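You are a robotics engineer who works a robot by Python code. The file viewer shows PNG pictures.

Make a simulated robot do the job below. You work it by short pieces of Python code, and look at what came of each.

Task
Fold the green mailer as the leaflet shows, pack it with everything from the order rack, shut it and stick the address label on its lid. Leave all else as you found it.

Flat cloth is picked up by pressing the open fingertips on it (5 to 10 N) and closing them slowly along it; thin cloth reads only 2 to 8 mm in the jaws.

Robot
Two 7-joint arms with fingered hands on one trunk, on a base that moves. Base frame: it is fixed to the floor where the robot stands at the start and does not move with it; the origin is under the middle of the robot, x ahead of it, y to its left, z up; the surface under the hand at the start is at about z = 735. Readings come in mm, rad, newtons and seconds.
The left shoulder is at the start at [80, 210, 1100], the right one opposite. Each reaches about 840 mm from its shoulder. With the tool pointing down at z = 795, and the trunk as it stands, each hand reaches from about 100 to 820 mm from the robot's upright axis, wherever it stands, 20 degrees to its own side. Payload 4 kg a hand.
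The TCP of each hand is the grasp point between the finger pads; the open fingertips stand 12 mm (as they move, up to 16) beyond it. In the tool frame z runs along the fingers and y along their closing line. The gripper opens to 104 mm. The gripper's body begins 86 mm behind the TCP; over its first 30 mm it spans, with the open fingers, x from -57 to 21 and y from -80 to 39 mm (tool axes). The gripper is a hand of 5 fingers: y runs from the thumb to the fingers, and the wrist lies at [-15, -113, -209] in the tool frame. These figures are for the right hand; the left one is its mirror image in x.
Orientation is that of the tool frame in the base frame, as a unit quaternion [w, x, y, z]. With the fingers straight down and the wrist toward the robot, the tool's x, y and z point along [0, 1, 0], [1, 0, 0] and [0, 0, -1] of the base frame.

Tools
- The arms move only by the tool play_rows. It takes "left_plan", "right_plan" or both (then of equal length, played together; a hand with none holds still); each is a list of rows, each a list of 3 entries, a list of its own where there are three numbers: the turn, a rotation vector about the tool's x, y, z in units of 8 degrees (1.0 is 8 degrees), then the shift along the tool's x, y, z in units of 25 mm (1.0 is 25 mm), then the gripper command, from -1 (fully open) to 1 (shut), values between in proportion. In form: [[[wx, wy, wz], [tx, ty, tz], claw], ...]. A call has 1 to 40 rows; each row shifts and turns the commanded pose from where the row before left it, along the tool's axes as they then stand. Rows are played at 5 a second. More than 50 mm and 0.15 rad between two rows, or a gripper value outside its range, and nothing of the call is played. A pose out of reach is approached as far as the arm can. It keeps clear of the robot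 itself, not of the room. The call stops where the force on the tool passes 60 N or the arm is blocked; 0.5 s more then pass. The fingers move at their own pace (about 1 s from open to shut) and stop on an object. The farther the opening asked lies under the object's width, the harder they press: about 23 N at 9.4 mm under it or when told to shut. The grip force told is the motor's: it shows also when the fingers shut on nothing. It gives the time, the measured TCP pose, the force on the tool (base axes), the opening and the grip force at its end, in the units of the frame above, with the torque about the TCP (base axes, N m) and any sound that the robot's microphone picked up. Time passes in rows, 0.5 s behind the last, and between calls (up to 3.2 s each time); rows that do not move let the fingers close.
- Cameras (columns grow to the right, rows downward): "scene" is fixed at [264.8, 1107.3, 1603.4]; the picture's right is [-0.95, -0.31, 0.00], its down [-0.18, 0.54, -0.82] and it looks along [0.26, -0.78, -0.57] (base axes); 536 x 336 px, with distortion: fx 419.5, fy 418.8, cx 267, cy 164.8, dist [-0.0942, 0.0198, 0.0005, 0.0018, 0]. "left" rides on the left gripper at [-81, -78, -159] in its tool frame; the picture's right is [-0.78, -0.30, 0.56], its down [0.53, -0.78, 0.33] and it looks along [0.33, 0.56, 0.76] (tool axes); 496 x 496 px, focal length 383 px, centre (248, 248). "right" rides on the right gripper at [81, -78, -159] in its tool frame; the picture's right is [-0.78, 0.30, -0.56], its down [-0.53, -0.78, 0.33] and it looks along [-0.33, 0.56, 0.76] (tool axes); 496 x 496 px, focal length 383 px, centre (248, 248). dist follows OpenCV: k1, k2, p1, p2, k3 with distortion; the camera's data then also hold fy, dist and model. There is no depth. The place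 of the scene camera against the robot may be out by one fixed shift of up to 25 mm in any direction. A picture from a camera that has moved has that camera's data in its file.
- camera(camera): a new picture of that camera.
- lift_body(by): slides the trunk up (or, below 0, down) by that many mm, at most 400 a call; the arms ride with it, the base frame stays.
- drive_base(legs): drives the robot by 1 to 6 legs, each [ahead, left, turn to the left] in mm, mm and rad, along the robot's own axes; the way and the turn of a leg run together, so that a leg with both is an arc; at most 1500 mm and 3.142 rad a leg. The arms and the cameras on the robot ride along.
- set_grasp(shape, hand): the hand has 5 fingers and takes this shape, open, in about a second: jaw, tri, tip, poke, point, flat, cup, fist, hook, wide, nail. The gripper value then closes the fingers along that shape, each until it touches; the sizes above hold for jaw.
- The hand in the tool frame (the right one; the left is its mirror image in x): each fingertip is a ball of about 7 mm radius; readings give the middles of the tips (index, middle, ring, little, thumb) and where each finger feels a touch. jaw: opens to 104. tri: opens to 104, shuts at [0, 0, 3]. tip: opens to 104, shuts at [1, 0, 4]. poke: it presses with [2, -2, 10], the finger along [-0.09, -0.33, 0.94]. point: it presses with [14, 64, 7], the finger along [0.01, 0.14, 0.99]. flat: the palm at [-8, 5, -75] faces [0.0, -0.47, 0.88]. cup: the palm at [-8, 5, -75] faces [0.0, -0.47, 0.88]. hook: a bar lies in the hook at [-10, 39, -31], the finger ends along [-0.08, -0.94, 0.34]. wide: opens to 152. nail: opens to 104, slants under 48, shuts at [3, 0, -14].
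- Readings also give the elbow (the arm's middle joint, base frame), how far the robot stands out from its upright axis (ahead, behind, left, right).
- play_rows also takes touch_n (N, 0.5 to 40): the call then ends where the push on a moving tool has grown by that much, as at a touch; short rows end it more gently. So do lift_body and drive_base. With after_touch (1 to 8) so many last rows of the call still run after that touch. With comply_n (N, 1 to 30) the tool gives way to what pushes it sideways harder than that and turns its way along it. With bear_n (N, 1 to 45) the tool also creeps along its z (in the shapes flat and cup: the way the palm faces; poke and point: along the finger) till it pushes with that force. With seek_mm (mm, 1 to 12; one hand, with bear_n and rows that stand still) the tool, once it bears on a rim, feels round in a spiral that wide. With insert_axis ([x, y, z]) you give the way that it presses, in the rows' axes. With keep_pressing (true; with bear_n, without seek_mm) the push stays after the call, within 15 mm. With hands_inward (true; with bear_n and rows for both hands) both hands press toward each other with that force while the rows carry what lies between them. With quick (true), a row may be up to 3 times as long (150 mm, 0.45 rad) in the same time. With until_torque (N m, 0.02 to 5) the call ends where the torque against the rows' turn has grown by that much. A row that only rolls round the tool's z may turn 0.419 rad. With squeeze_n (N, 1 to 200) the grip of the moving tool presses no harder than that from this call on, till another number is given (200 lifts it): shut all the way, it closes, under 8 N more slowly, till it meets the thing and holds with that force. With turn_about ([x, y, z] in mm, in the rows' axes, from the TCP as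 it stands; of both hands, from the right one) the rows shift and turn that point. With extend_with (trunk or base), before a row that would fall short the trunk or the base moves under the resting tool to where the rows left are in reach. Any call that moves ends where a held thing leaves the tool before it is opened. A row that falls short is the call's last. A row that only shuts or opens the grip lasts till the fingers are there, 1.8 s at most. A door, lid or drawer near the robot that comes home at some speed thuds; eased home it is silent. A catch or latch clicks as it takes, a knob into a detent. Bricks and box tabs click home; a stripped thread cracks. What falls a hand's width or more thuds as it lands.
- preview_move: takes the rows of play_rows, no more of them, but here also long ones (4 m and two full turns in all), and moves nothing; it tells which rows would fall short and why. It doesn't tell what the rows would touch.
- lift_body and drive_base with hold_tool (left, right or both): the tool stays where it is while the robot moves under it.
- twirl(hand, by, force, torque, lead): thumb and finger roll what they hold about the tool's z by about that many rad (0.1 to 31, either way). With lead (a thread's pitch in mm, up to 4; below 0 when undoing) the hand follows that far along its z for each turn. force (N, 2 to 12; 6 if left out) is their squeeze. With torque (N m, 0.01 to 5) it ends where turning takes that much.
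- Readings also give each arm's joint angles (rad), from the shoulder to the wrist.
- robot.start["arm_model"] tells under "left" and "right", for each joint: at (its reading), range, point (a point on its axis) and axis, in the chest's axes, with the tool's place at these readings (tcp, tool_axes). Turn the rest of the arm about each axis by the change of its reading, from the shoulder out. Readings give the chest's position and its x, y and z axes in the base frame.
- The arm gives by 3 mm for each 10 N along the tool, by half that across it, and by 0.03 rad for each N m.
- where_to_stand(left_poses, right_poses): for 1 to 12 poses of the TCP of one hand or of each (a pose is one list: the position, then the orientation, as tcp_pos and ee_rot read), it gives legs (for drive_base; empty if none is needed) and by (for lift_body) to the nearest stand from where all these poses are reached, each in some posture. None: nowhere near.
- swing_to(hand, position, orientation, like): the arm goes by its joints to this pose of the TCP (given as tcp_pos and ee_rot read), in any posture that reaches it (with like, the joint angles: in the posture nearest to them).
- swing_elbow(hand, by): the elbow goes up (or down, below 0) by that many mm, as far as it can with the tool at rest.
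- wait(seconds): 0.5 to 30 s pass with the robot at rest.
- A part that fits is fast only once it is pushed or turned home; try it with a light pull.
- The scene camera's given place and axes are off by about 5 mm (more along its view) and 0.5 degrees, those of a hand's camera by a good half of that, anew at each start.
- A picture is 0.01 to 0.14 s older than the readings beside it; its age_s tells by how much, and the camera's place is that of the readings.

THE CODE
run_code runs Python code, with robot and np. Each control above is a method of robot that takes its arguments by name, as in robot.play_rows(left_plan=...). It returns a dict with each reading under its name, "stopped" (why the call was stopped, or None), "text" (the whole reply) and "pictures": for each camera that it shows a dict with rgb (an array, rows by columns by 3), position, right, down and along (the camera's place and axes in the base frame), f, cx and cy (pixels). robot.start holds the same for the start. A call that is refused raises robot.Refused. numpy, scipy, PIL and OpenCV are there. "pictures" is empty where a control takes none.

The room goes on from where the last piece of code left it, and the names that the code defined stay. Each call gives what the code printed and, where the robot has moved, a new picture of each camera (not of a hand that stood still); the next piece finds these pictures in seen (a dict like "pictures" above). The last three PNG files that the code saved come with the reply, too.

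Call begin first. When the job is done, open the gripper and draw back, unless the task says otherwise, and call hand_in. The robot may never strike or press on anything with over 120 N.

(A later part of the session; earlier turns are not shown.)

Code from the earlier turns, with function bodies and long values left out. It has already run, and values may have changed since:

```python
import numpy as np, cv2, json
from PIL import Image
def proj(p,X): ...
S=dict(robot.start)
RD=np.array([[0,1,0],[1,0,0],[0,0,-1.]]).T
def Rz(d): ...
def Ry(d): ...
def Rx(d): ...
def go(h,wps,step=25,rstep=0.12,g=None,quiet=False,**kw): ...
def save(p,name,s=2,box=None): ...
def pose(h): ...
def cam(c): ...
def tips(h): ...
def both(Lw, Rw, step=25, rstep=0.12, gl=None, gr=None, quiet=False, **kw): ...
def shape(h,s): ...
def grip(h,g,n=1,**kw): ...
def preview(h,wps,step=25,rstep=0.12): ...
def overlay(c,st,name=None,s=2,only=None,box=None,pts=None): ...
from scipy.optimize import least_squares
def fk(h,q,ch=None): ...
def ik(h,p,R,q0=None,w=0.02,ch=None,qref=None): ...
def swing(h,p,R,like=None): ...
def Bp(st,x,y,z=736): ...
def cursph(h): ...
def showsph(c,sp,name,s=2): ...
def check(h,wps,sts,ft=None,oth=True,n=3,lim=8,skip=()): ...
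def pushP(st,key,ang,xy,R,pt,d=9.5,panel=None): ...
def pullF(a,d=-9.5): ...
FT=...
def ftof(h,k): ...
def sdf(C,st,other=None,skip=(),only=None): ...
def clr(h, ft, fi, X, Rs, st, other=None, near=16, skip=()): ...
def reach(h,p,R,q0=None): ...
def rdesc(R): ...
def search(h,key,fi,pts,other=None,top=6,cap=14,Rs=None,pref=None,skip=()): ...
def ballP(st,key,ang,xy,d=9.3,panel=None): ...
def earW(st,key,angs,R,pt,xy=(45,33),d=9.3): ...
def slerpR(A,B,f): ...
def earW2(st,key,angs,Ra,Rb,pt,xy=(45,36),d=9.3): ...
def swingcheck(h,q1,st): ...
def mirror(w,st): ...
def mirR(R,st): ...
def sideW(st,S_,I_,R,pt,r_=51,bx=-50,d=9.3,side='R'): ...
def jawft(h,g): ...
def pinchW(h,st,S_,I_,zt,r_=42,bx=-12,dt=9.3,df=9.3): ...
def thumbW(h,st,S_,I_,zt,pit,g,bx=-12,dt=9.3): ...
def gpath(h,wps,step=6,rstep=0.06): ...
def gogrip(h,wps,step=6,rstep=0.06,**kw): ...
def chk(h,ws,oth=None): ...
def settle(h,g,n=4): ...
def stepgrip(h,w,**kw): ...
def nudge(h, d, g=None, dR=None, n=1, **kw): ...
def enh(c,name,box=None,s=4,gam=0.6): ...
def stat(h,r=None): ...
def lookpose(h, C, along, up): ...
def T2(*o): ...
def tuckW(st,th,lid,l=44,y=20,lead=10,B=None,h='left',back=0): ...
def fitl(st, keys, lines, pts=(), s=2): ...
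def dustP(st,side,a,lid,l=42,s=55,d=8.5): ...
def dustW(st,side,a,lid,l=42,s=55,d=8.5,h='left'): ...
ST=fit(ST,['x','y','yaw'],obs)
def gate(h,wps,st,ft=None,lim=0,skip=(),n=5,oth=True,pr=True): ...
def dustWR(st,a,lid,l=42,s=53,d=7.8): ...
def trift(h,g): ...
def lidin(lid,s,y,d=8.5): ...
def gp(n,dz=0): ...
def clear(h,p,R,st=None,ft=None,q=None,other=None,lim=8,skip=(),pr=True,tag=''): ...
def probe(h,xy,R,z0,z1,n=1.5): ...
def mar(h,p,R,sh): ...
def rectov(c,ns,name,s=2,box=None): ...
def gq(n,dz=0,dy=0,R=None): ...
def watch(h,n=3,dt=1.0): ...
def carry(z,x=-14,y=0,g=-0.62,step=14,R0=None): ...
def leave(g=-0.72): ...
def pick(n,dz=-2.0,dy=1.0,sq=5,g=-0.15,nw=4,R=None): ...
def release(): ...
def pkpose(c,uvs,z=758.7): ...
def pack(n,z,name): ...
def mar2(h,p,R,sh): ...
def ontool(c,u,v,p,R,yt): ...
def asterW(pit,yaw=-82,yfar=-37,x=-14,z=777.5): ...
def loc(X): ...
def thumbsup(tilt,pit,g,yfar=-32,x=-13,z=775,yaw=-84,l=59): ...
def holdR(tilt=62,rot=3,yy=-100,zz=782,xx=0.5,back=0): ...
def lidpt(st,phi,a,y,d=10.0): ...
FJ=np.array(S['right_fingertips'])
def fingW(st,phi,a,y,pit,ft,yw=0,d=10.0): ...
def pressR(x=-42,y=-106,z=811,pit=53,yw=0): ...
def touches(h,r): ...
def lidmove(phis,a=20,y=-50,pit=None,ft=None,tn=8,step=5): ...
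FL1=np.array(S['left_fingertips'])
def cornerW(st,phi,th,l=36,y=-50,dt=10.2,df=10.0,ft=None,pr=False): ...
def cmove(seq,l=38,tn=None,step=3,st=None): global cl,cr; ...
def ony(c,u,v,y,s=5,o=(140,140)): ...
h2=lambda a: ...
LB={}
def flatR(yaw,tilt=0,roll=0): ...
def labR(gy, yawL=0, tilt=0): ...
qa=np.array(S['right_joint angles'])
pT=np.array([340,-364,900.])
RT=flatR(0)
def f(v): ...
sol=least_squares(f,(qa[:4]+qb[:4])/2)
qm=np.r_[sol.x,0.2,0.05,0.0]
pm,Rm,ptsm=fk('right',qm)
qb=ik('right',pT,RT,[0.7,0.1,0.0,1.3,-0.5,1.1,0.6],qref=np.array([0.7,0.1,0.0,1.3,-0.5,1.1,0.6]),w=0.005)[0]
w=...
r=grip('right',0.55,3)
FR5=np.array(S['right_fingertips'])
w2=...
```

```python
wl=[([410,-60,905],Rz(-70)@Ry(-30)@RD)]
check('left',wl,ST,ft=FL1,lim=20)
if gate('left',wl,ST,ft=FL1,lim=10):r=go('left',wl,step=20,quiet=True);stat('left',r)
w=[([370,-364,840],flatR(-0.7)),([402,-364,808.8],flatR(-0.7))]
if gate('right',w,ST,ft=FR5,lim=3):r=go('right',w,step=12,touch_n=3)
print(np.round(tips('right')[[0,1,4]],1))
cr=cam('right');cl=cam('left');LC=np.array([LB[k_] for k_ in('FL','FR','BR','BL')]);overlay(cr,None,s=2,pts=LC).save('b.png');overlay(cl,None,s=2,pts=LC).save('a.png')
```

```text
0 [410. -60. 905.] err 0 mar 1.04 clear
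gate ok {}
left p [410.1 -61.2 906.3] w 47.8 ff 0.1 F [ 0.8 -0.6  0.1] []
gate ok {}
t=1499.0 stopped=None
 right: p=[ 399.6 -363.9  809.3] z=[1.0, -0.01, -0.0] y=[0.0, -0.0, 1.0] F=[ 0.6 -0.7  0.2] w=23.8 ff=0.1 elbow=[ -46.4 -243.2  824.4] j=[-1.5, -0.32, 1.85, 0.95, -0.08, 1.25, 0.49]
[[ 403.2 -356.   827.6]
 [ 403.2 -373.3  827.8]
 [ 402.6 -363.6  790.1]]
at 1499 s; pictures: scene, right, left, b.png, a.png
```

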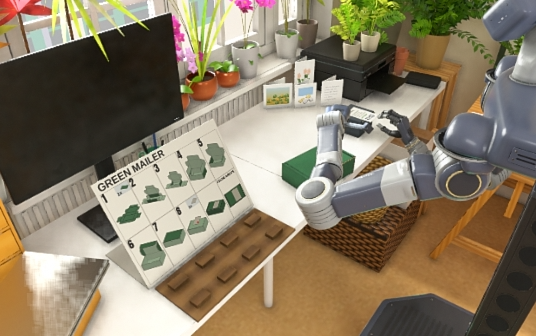

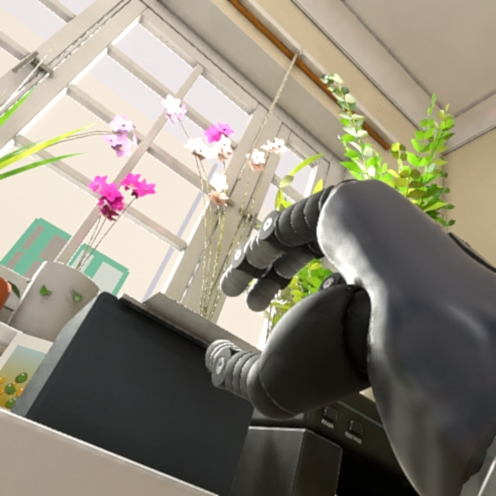

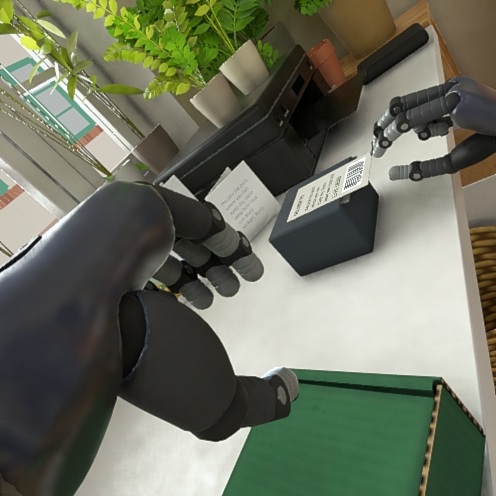

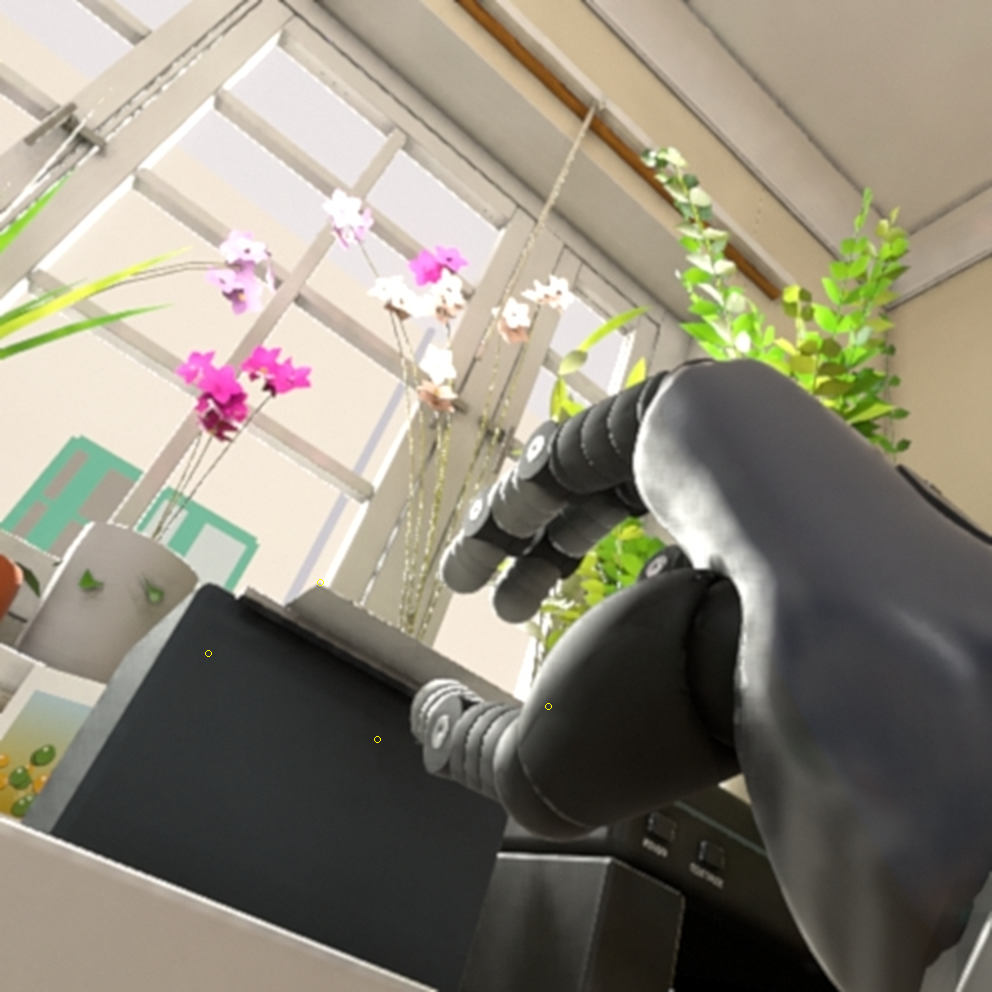

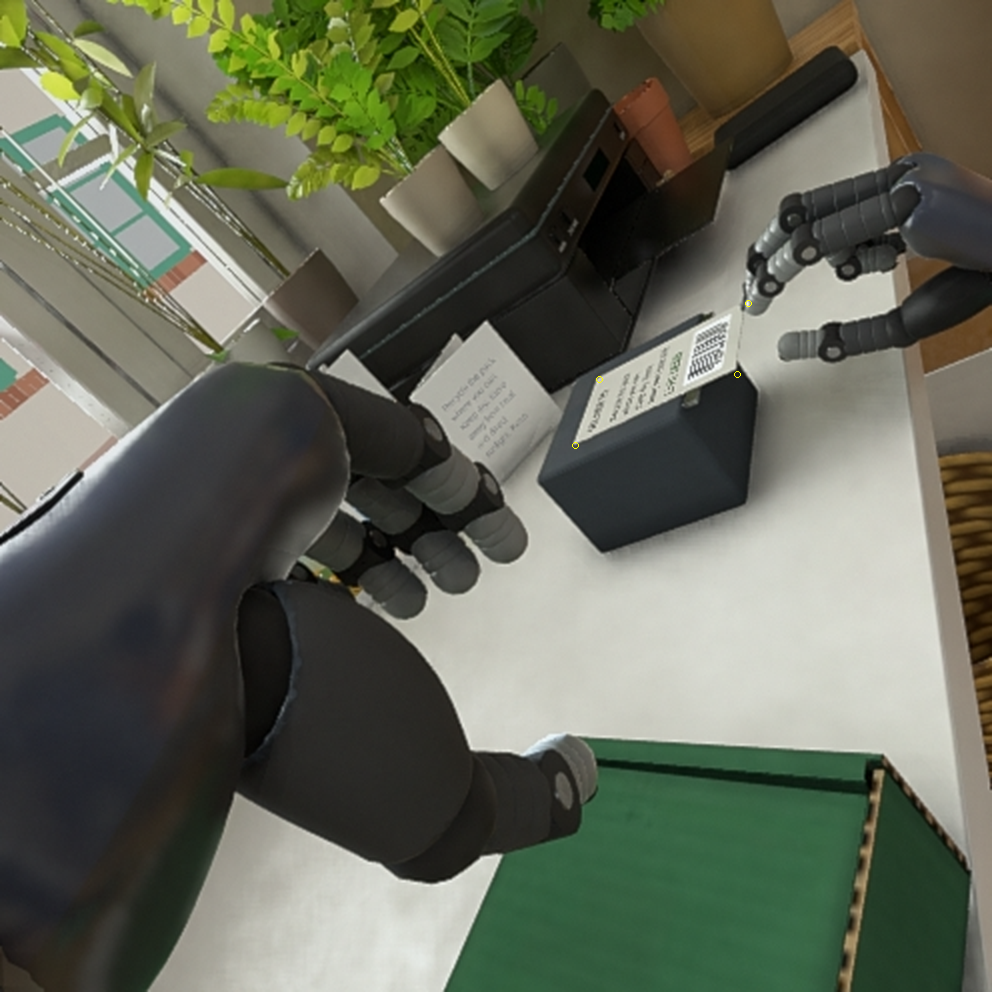

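```python
r=go('right',[([431,-364,808.3],flatR(-0.7))],step=4,touch_n=2);print(np.round(tips('right')[[0,1,4]],1));touches('right',r)
cr=cam('right');cl=cam('left');save(cr,'b.png',5,(120,230,300,400));save(cl,'a.png',7,(290,110,430,230))
```

```text
t=1501.0 stopped=None
 right: p=[ 431.4 -364.7  807.5] z=[1.0, -0.01, 0.0] y=[-0.0, 0.01, 1.0] F=[ 0.4  0.5 -0.4] w=23.8 ff=0.1 elbow=[ -23.5 -266.6  829.3] j=[-1.73, -0.4, 1.93, 0.86, 0.06, 1.25, 0.4]
[[ 434.9 -356.6  825.8]
 [ 434.8 -373.9  826.1]
 [ 434.4 -364.5  788.3]]
right touch None
at 1501 s; pictures: scene, right, b.png, a.png
```

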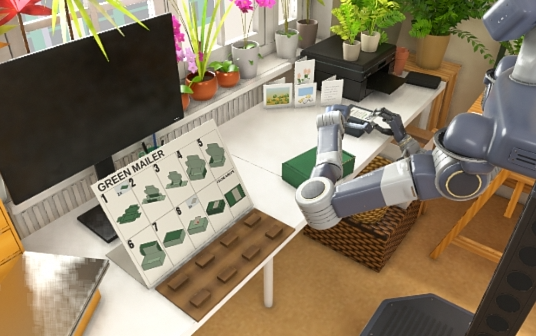

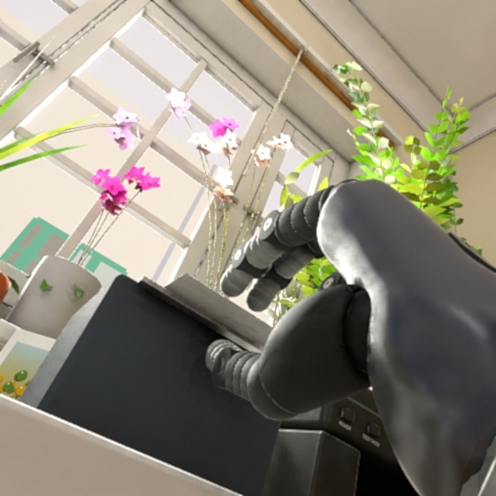

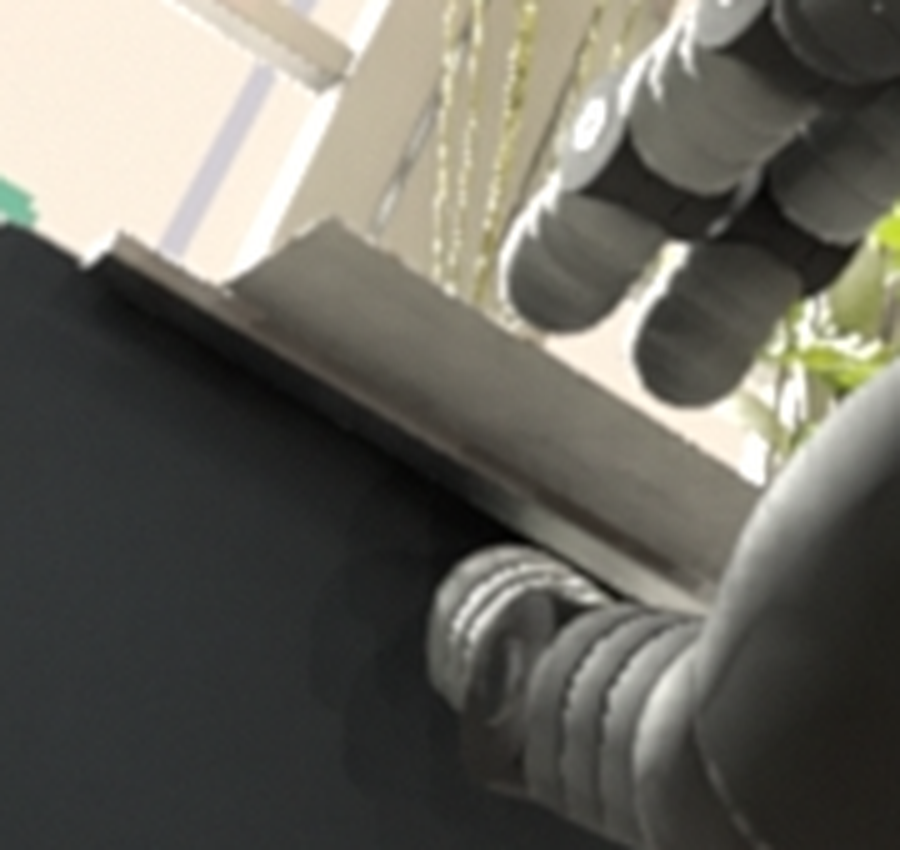

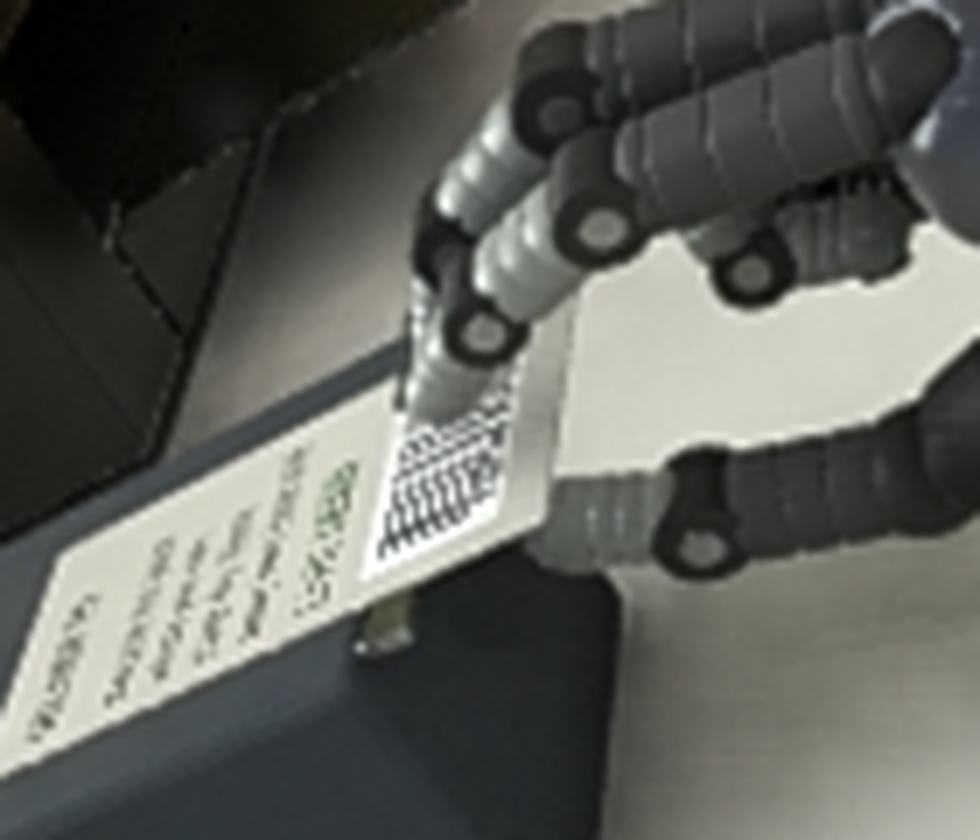

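```python
r=nudge('right',[0,0,0.8])
r=grip('right',0.72,2,squeeze_n=16);stat('right',r)
r=grip('right',0.86,2);stat('right',r);touches('right',r)
r=grip('right',1,4);stat('right',r);print(r.get('right_touch'));print(np.round(S['right_fingertips'],1))
cr=cam('right');cl=cam('left');save(cr,'b.png',5,(120,230,300,400));save(cl,'a.png',7,(275,110,415,240))
```

```text
right p [ 432.8 -365.   809. ] w 23.8 ff 0.0 F [ 0.4 -0.5 -0.2] []
right p [ 432.9 -364.8  808.8] w 13.8 ff 0.0 F [-0.5 -0.4  0.2] []
right p [ 432.9 -364.8  808.8] w 6.1 ff 0.0 F [ 0.3  0.4 -0.4] ['stopped in row 2 (right hand): the held thing left the tool; the commanded pose is now the measured one']
right touch None
right p [ 432.  -362.6  809.3] w 0.0 ff 15.6 F [2.2 0.7 2.2] []
[[7.9, 1.4, 4.7], [-9.2, 0.9, 2.3], None, None, [-0.2, 0.8, 2.3]]
[[  8.    5.4   4.3]
 [ -9.2   6.5   3.4]
 [-24.7  -6.3 -64. ]
 [-37.3  -7.  -68.9]
 [  0.1  -3.9   2.2]]
at 1506 s; pictures: scene, right, b.png, a.png
```

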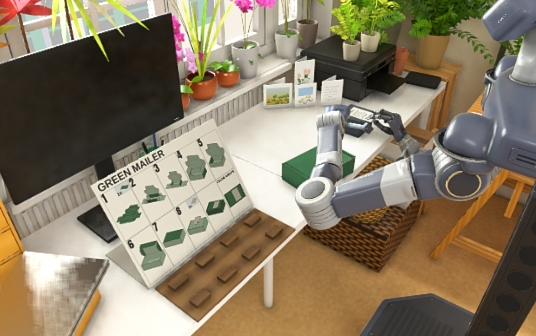

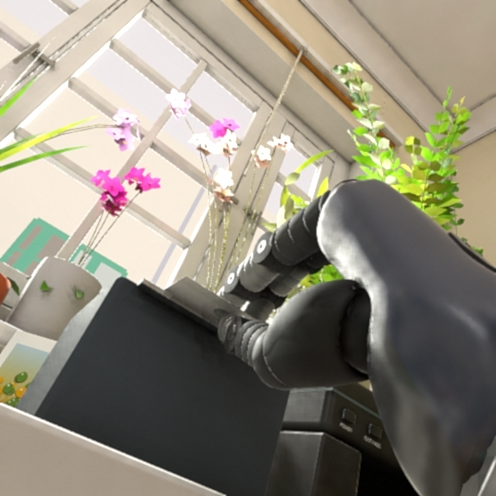

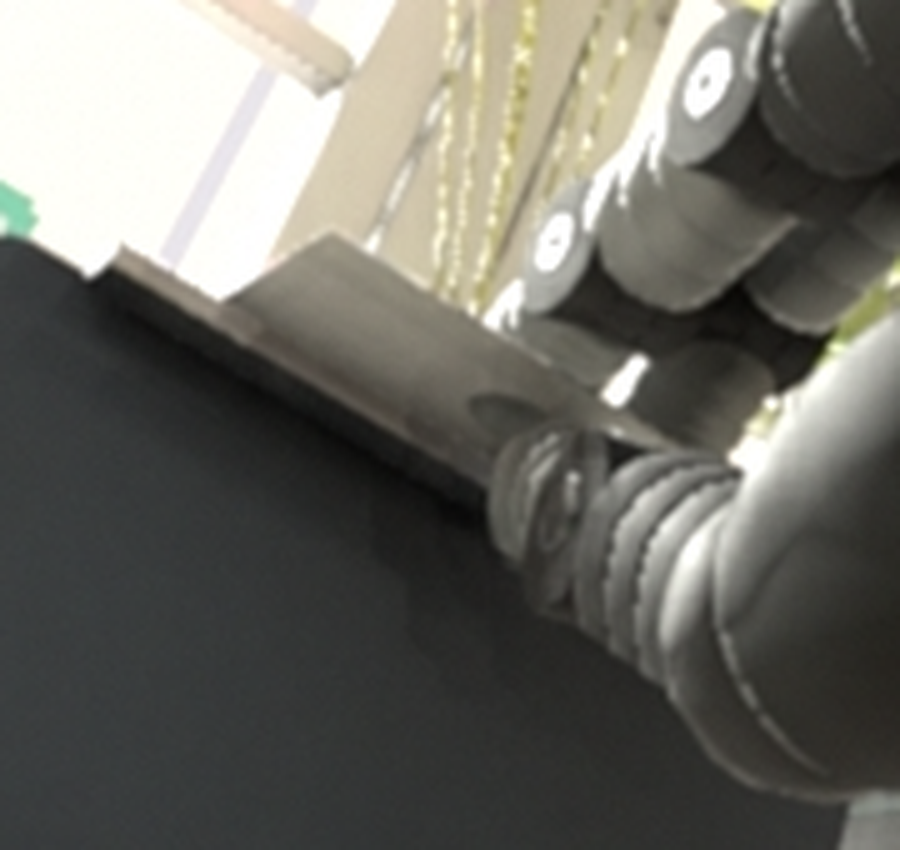

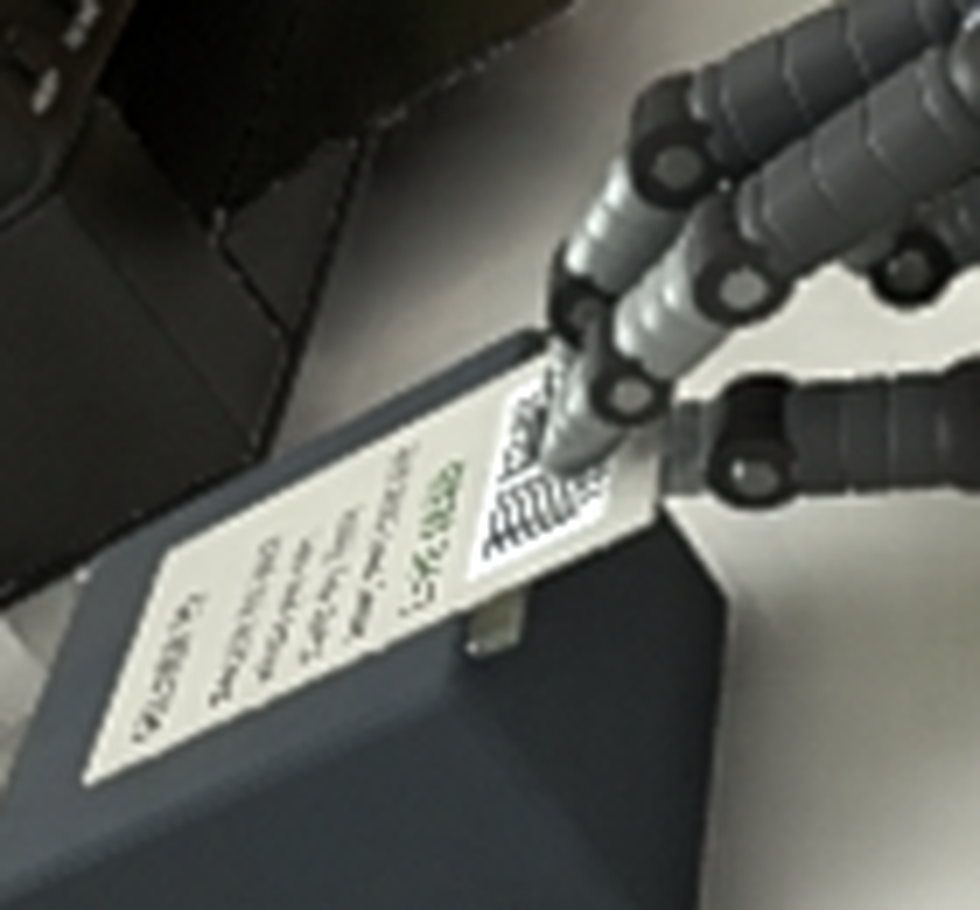

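```python
r=nudge('right',[-3,0,3],n=3,touch_n=8);print(r.get('right_touch'))
r=nudge('right',[-3,0,3],n=3,touch_n=8);print(r.get('right_touch'))
cr=cam('right');cl=cam('left');save(cr,'b.png',5,(100,230,300,400));save(cl,'a.png',6,(260,110,420,280))
```

```text
right p [ 428.5 -364.3  810.8] w 0.0 ff 16.0 F [-0.4 -0.1 -0.3] []
[[8.3, 1.2, 4.5], [-6.9, 1.2, 2.1], None, None, [-0.5, -0.3, 1.6]]
right p [ 426.8 -364.   815.9] w 0.0 ff 16.3 F [ 0.6 -0.1 -0.2] []
[[8.0, 0.8, 3.5], [-9.0, 1.1, 3.6], None, None, [-0.7, 0.3, 3.1]]
at 1509 s; pictures: scene, right, b.png, a.png
```

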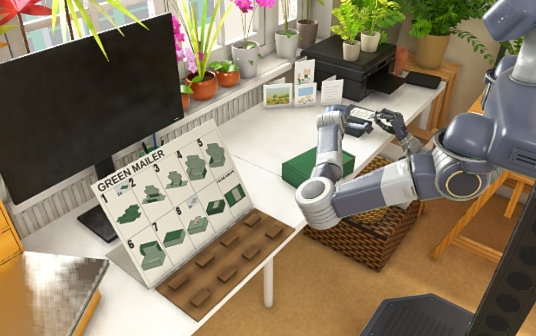

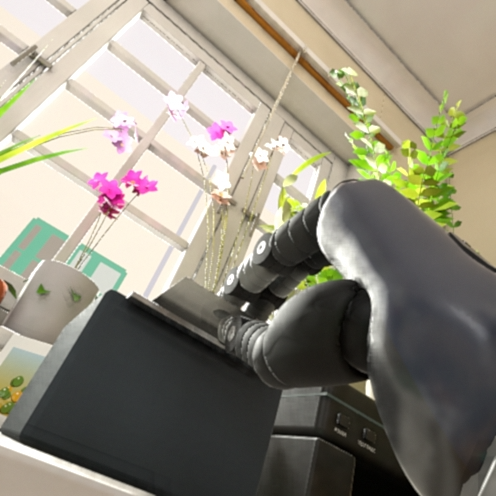

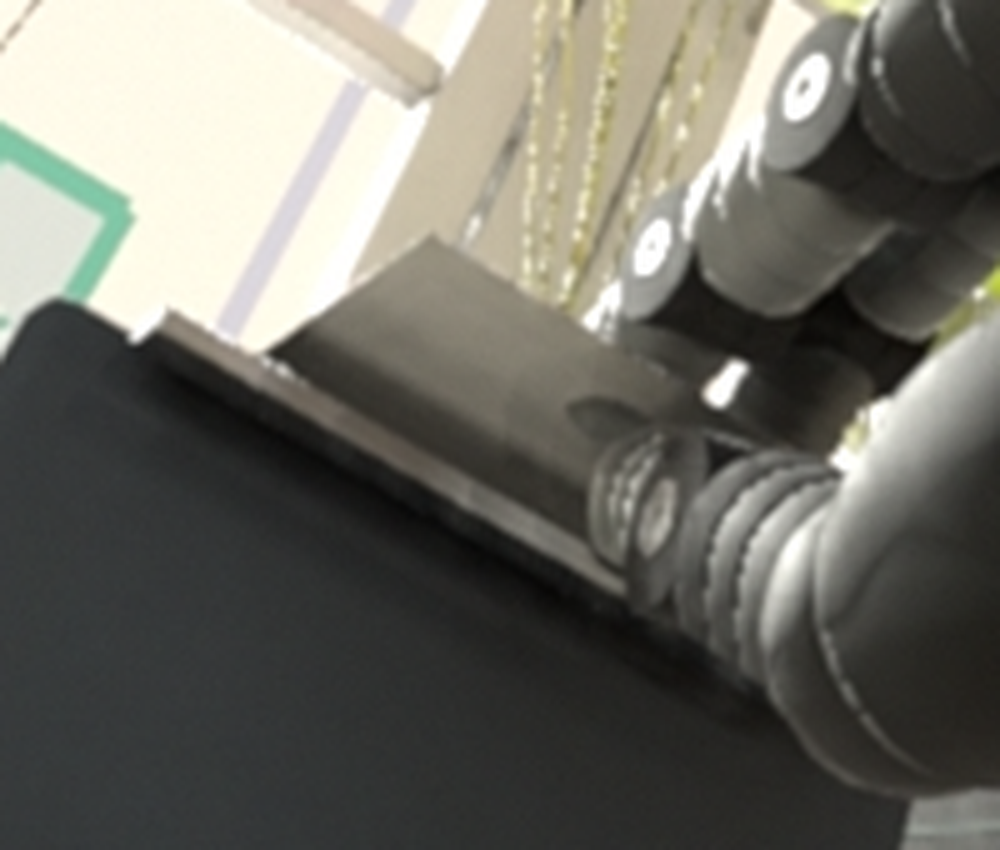

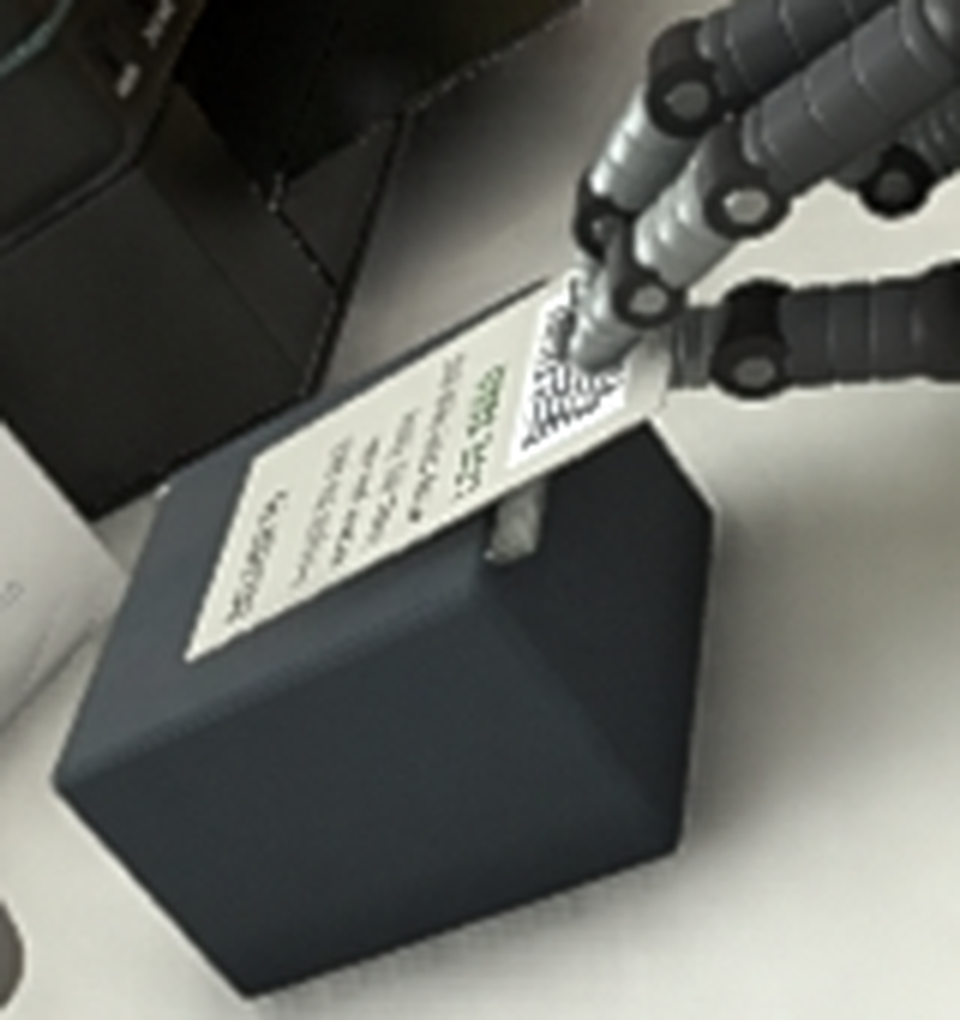

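```python
r=nudge('right',[0,0,20],n=7,touch_n=6);print(r.get('right_touch'))
c_a=cam('left')
r=nudge('right',[0,0,25],n=6,touch_n=6);print(r.get('right_touch'))
cr=cam('right');cl=cam('left');save(cr,'b.png',2);save(cl,'a.png',5,(240,70,440,280));save(c_a,'c.png',5,(240,70,440,280))
```

```text
right p [ 427.4 -365.2  834.7] w 0.0 ff 16.1 F [-0.7  0.8 -0.4] []
[[8.2, 0.4, 3.4], [-9.2, 1.2, 2.7], None, None, [-2.1, -0.5, 2.6]]
right p [ 426.1 -364.6  860.7] w 0.0 ff 16.4 F [ 0.4 -0.7 -0.3] []
[[8.0, 1.0, 3.8], [-8.5, 1.3, 2.8], None, None, [-1.3, 0.1, 3.0]]
at 1512 s; pictures: scene, right, b.png, a.png, c.png
```

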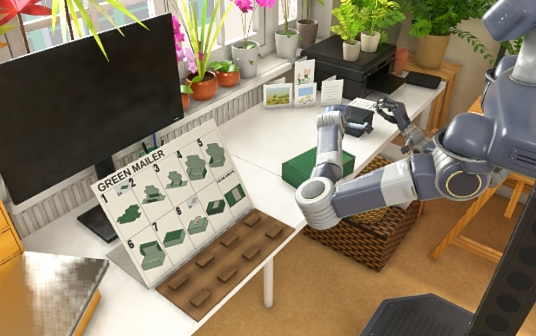

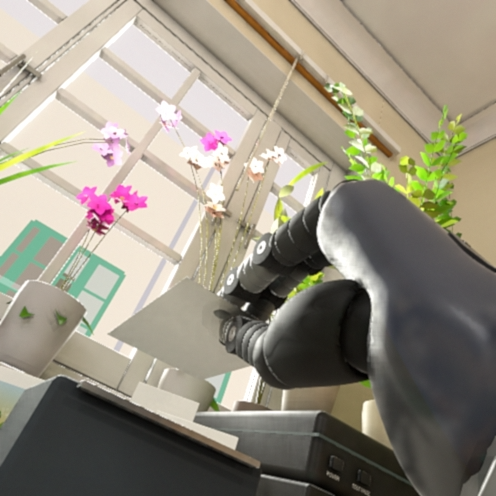

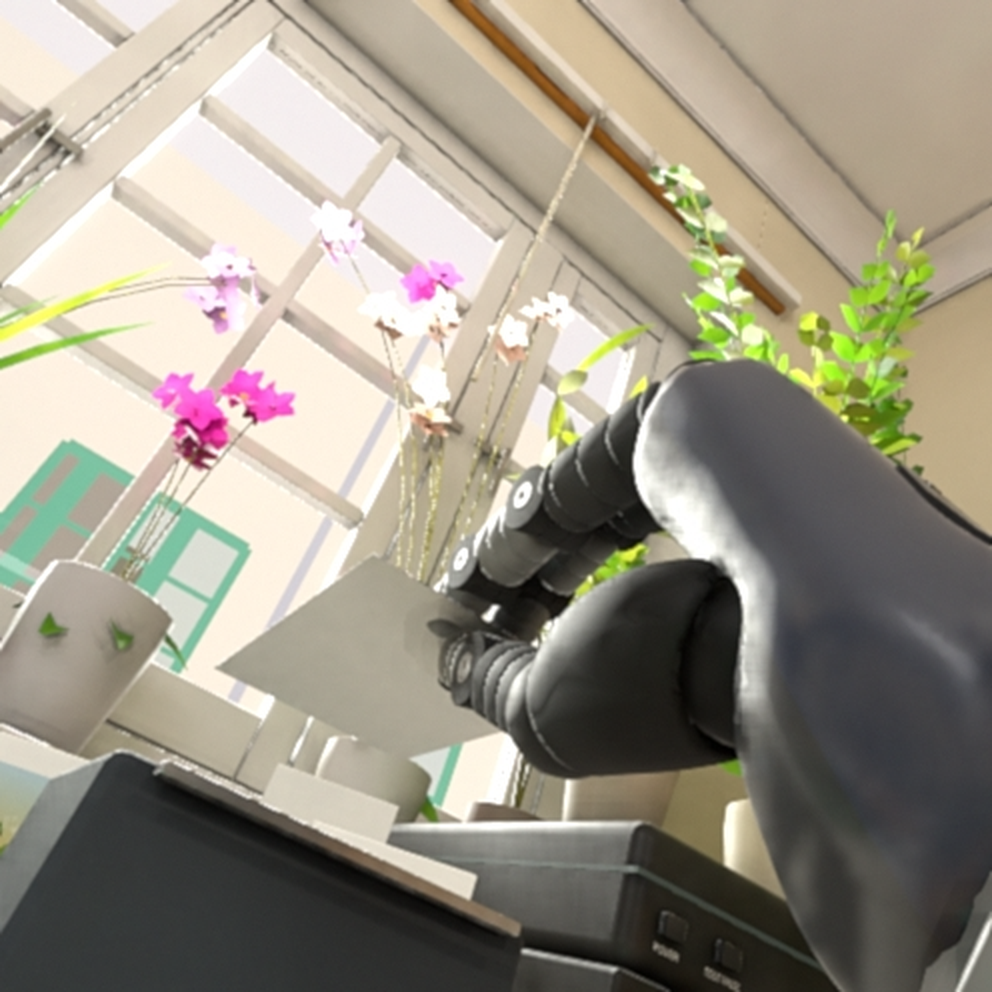

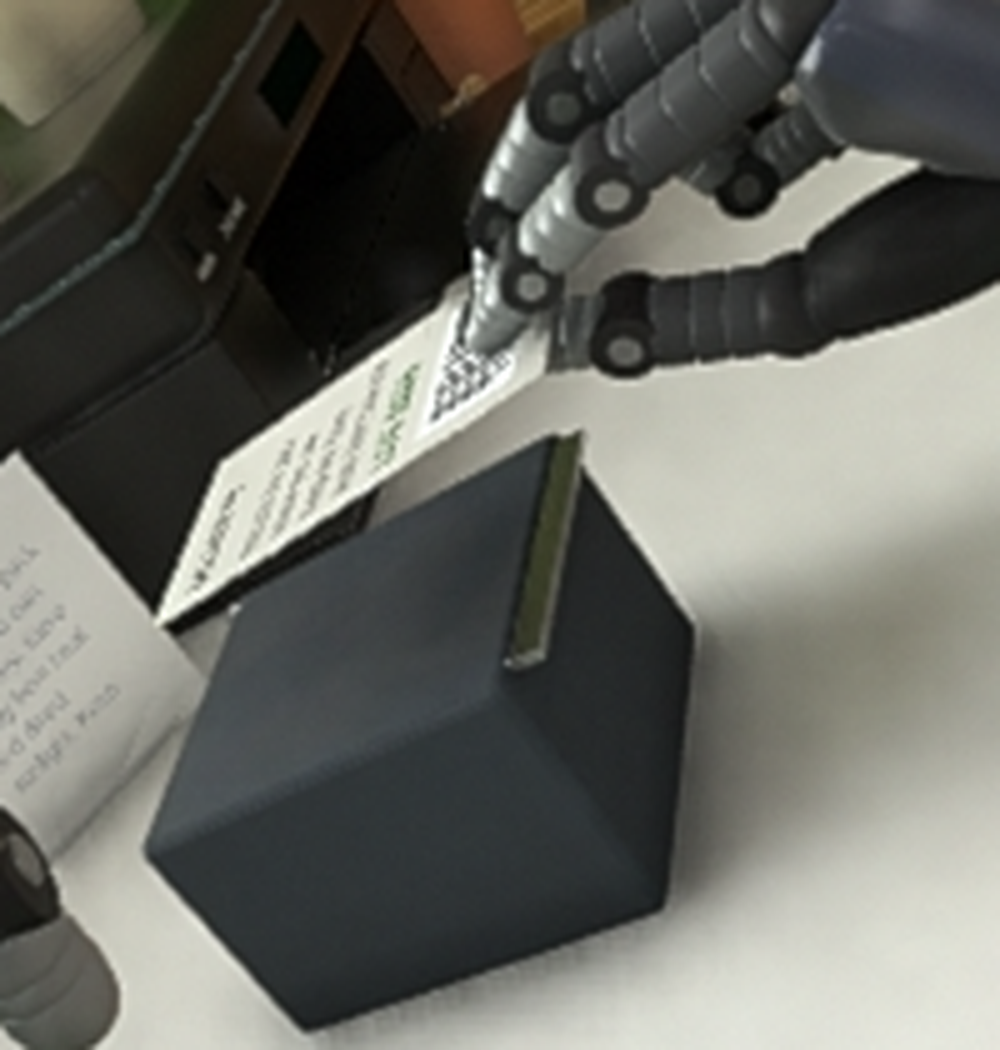

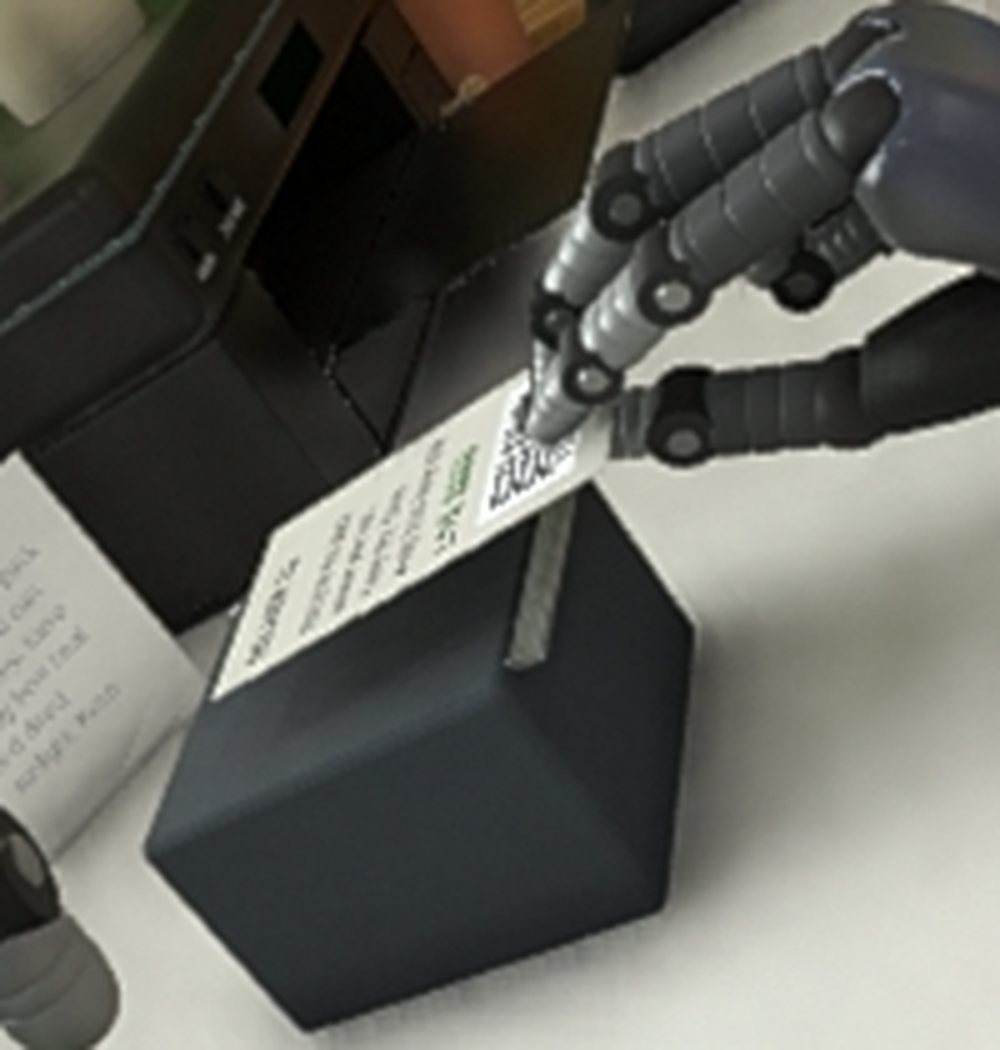

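```python
LW,LL=75.5,112.5
LCOR={'FL':(0,LW/2),'FR':(0,-LW/2),'BR':(LL,-LW/2),'BL':(LL,LW/2)}
def labpts(v):  # v: front-edge middle xyz, yaw, tilt(far end down), roll
    R=Rz(v[3])@Ry(v[4])@Rx(v[5]);return {k_:np.array(v[:3])+R@np.array([a,b,0]) for k_,(a,b) in LCOR.items()},R
def fitlab(obs,v0,prior=None):
    def f(v):
        P_,R=labpts(v);e=[proj(c,P_[n])[0]-np.array(uv) for c,n,uv in obs]
        if prior is not None:e.append(prior(v,R))
        return np.concatenate(e)
    r=least_squares(f,v0);print(np.round(r.x,1),'res',np.round(r.fun,1).tolist());return r.x
p,R=pose('right');o5=lambda a,o,s:(a[0]/s+o[0]-.5,a[1]/s+o[1]-.5)
obs=[(cr,'FL',h2((373,555))),(cr,'BL',h2((217,667))),(cr,'BR',h2((407,757))),(cl,'BL',o5((157,624),(240,70),5)),(cl,'BR',o5((219,466),(240,70),5)),(cl,'FL',o5((547,370),(240,70),5))]
v=fitlab(obs,[420,-364,861,0,5,0]);P_,RL=labpts(v);print({k_:np.round(R.T@(a-p),1).tolist() for k_,a in P_.items()})
v2=fitlab(obs[:3],v,prior=lambda v,RL:[(p+R@[0,0.6,3]-np.array(v[:3]))@RL[:,2]*3,v[5]*0.5]);P2,_=labpts(v2);print({k_:np.round(R.T@(a-p),1).tolist() for k_,a in P2.items()})
r=watch('right',3,2.0);cr2=cam('right');I=np.hstack([cr['rgb'][260:400,90:280],cr2['rgb'][260:400,90:280]]);Image.fromarray(I).resize((1520,560),Image.LANCZOS).save('b.png')
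```

```text
[ 417.5 -364.1  861.3   -0.8    3.8   -2. ] res [1.3, -0.5, 0.5, -0.2, -0.3, -0.3, 0.1, 1.1, 0.9, -0.3, -0.6, 3.0]
{'FL': [38.1, -0.5, -8.7], 'FR': [-37.3, 1.8, -8.6], 'BR': [-37.3, -6.0, 103.7], 'BL': [38.2, -8.3, 103.5]}
[ 419.4 -364.3  861.9   -1.     3.9   -2. ] res [-0.0, -0.2, 0.7, 0.2, -0.7, -0.1, 0.2, -1.0]
{'FL': [38.0, 0.2, -6.7], 'FR': [-37.5, 2.3, -6.8], 'BR': [-37.9, -5.8, 105.4], 'BL': [37.6, -7.9, 105.6]}
  w 0.0 ff 15.1 [[8.3, 1.3, 4.1], [-9.4, 1.6, 3.1], None, None, [-0.9, -0.4, 2.7]] None
  w 0.0 ff 15.7 [[9.7, 0.8, 3.7], [-9.8, 2.7, 2.7], None, None, [0.2, 0.3, 3.1]] None
  w 0.0 ff 16.1 [[9.3, 1.3, 3.5], [-9.2, 2.1, 2.2], None, None, [0.1, 1.1, 2.8]] None
at 1518 s; pictures: scene, right, b.png
```

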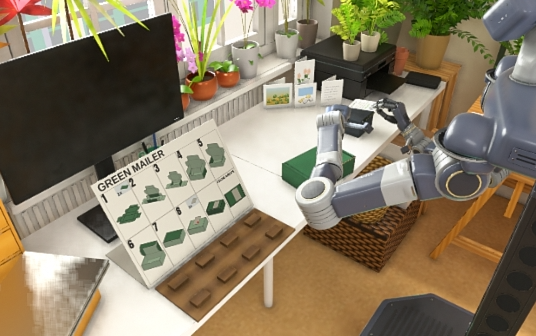

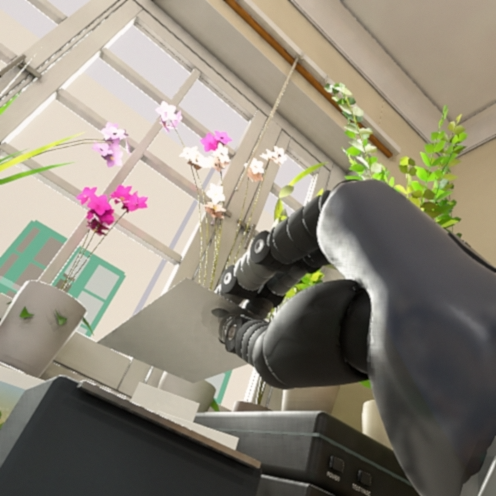

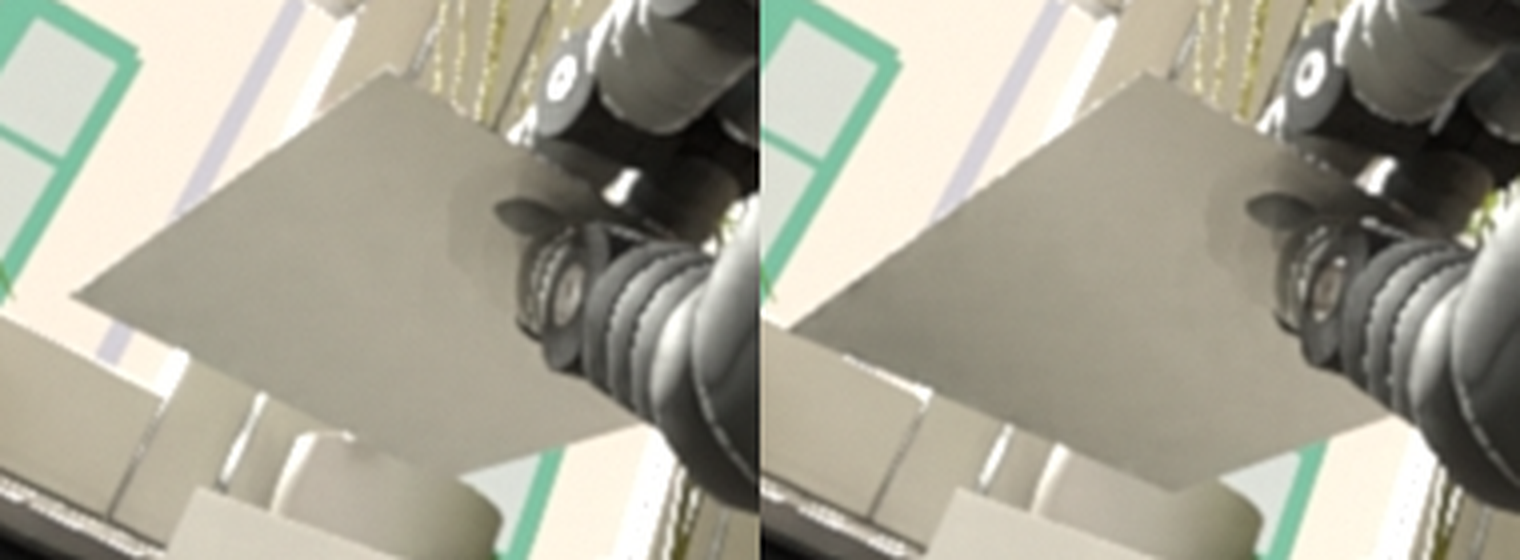

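```python
Lw=[([420,60,905],Rz(-75)@Ry(-28)@RD),([440,160,895],Rz(-80)@Ry(-25)@RD)]
Rw=[([418,-200,872],flatR(-5,2)),(Bp(ST,-47,-20,868),labR(0,ST['yaw'],6))]
ok=gate('left',Lw,ST,ft=FL1,lim=10,oth=None) and gate('right',Rw,ST,ft=FT['tri1'],lim=5,oth=None,skip=('label',))
if ok:
    r=both(Lw,Rw,step=20,rstep=0.08,gr=1);print(r.get('right_touch'))
cr=cam('right');cl=cam('left');save(cr,'b.png',4,(60,240,310,460));overlay(cl,ST,s=2,only=['lid','F','bL','bR']).save('a.png')
```

```text
gate ok {}
gate ok {}
t=1523.1 stopped=None
 left: p=[440.2 163.  893. ] z=[0.07, -0.42, -0.91] y=[0.16, -0.89, 0.43] F=[0.1 0.  0.5] w=47.8 ff=0.1 elbow=[146.3 474.7 977.9] j=[0.82, 1.13, -1.25, 1.3, 2.01, -1.18, -1.14]
 right: p=[401.4  -0.4 869. ] z=[0.97, -0.2, -0.11] y=[0.1, -0.02, 0.99] F=[ 0.2 -0.  -0.7] w=0.0 ff=15.9 elbow=[ -42.6 -170.   809.7] j=[-0.72, -0.02, -0.02, 1.42, 0.86, 1.14, -1.06]
  >> right_touch: [[9.3, 1.5, 3.6], [-9.5, 1.1, 2.7], -, -, [-0.1, 1.0, 3.2]]
[[9.3, 1.5, 3.6], [-9.5, 1.1, 2.7], None, None, [-0.1, 1.0, 3.2]]
at 1523 s; pictures: scene, right, left, b.png, a.png
```

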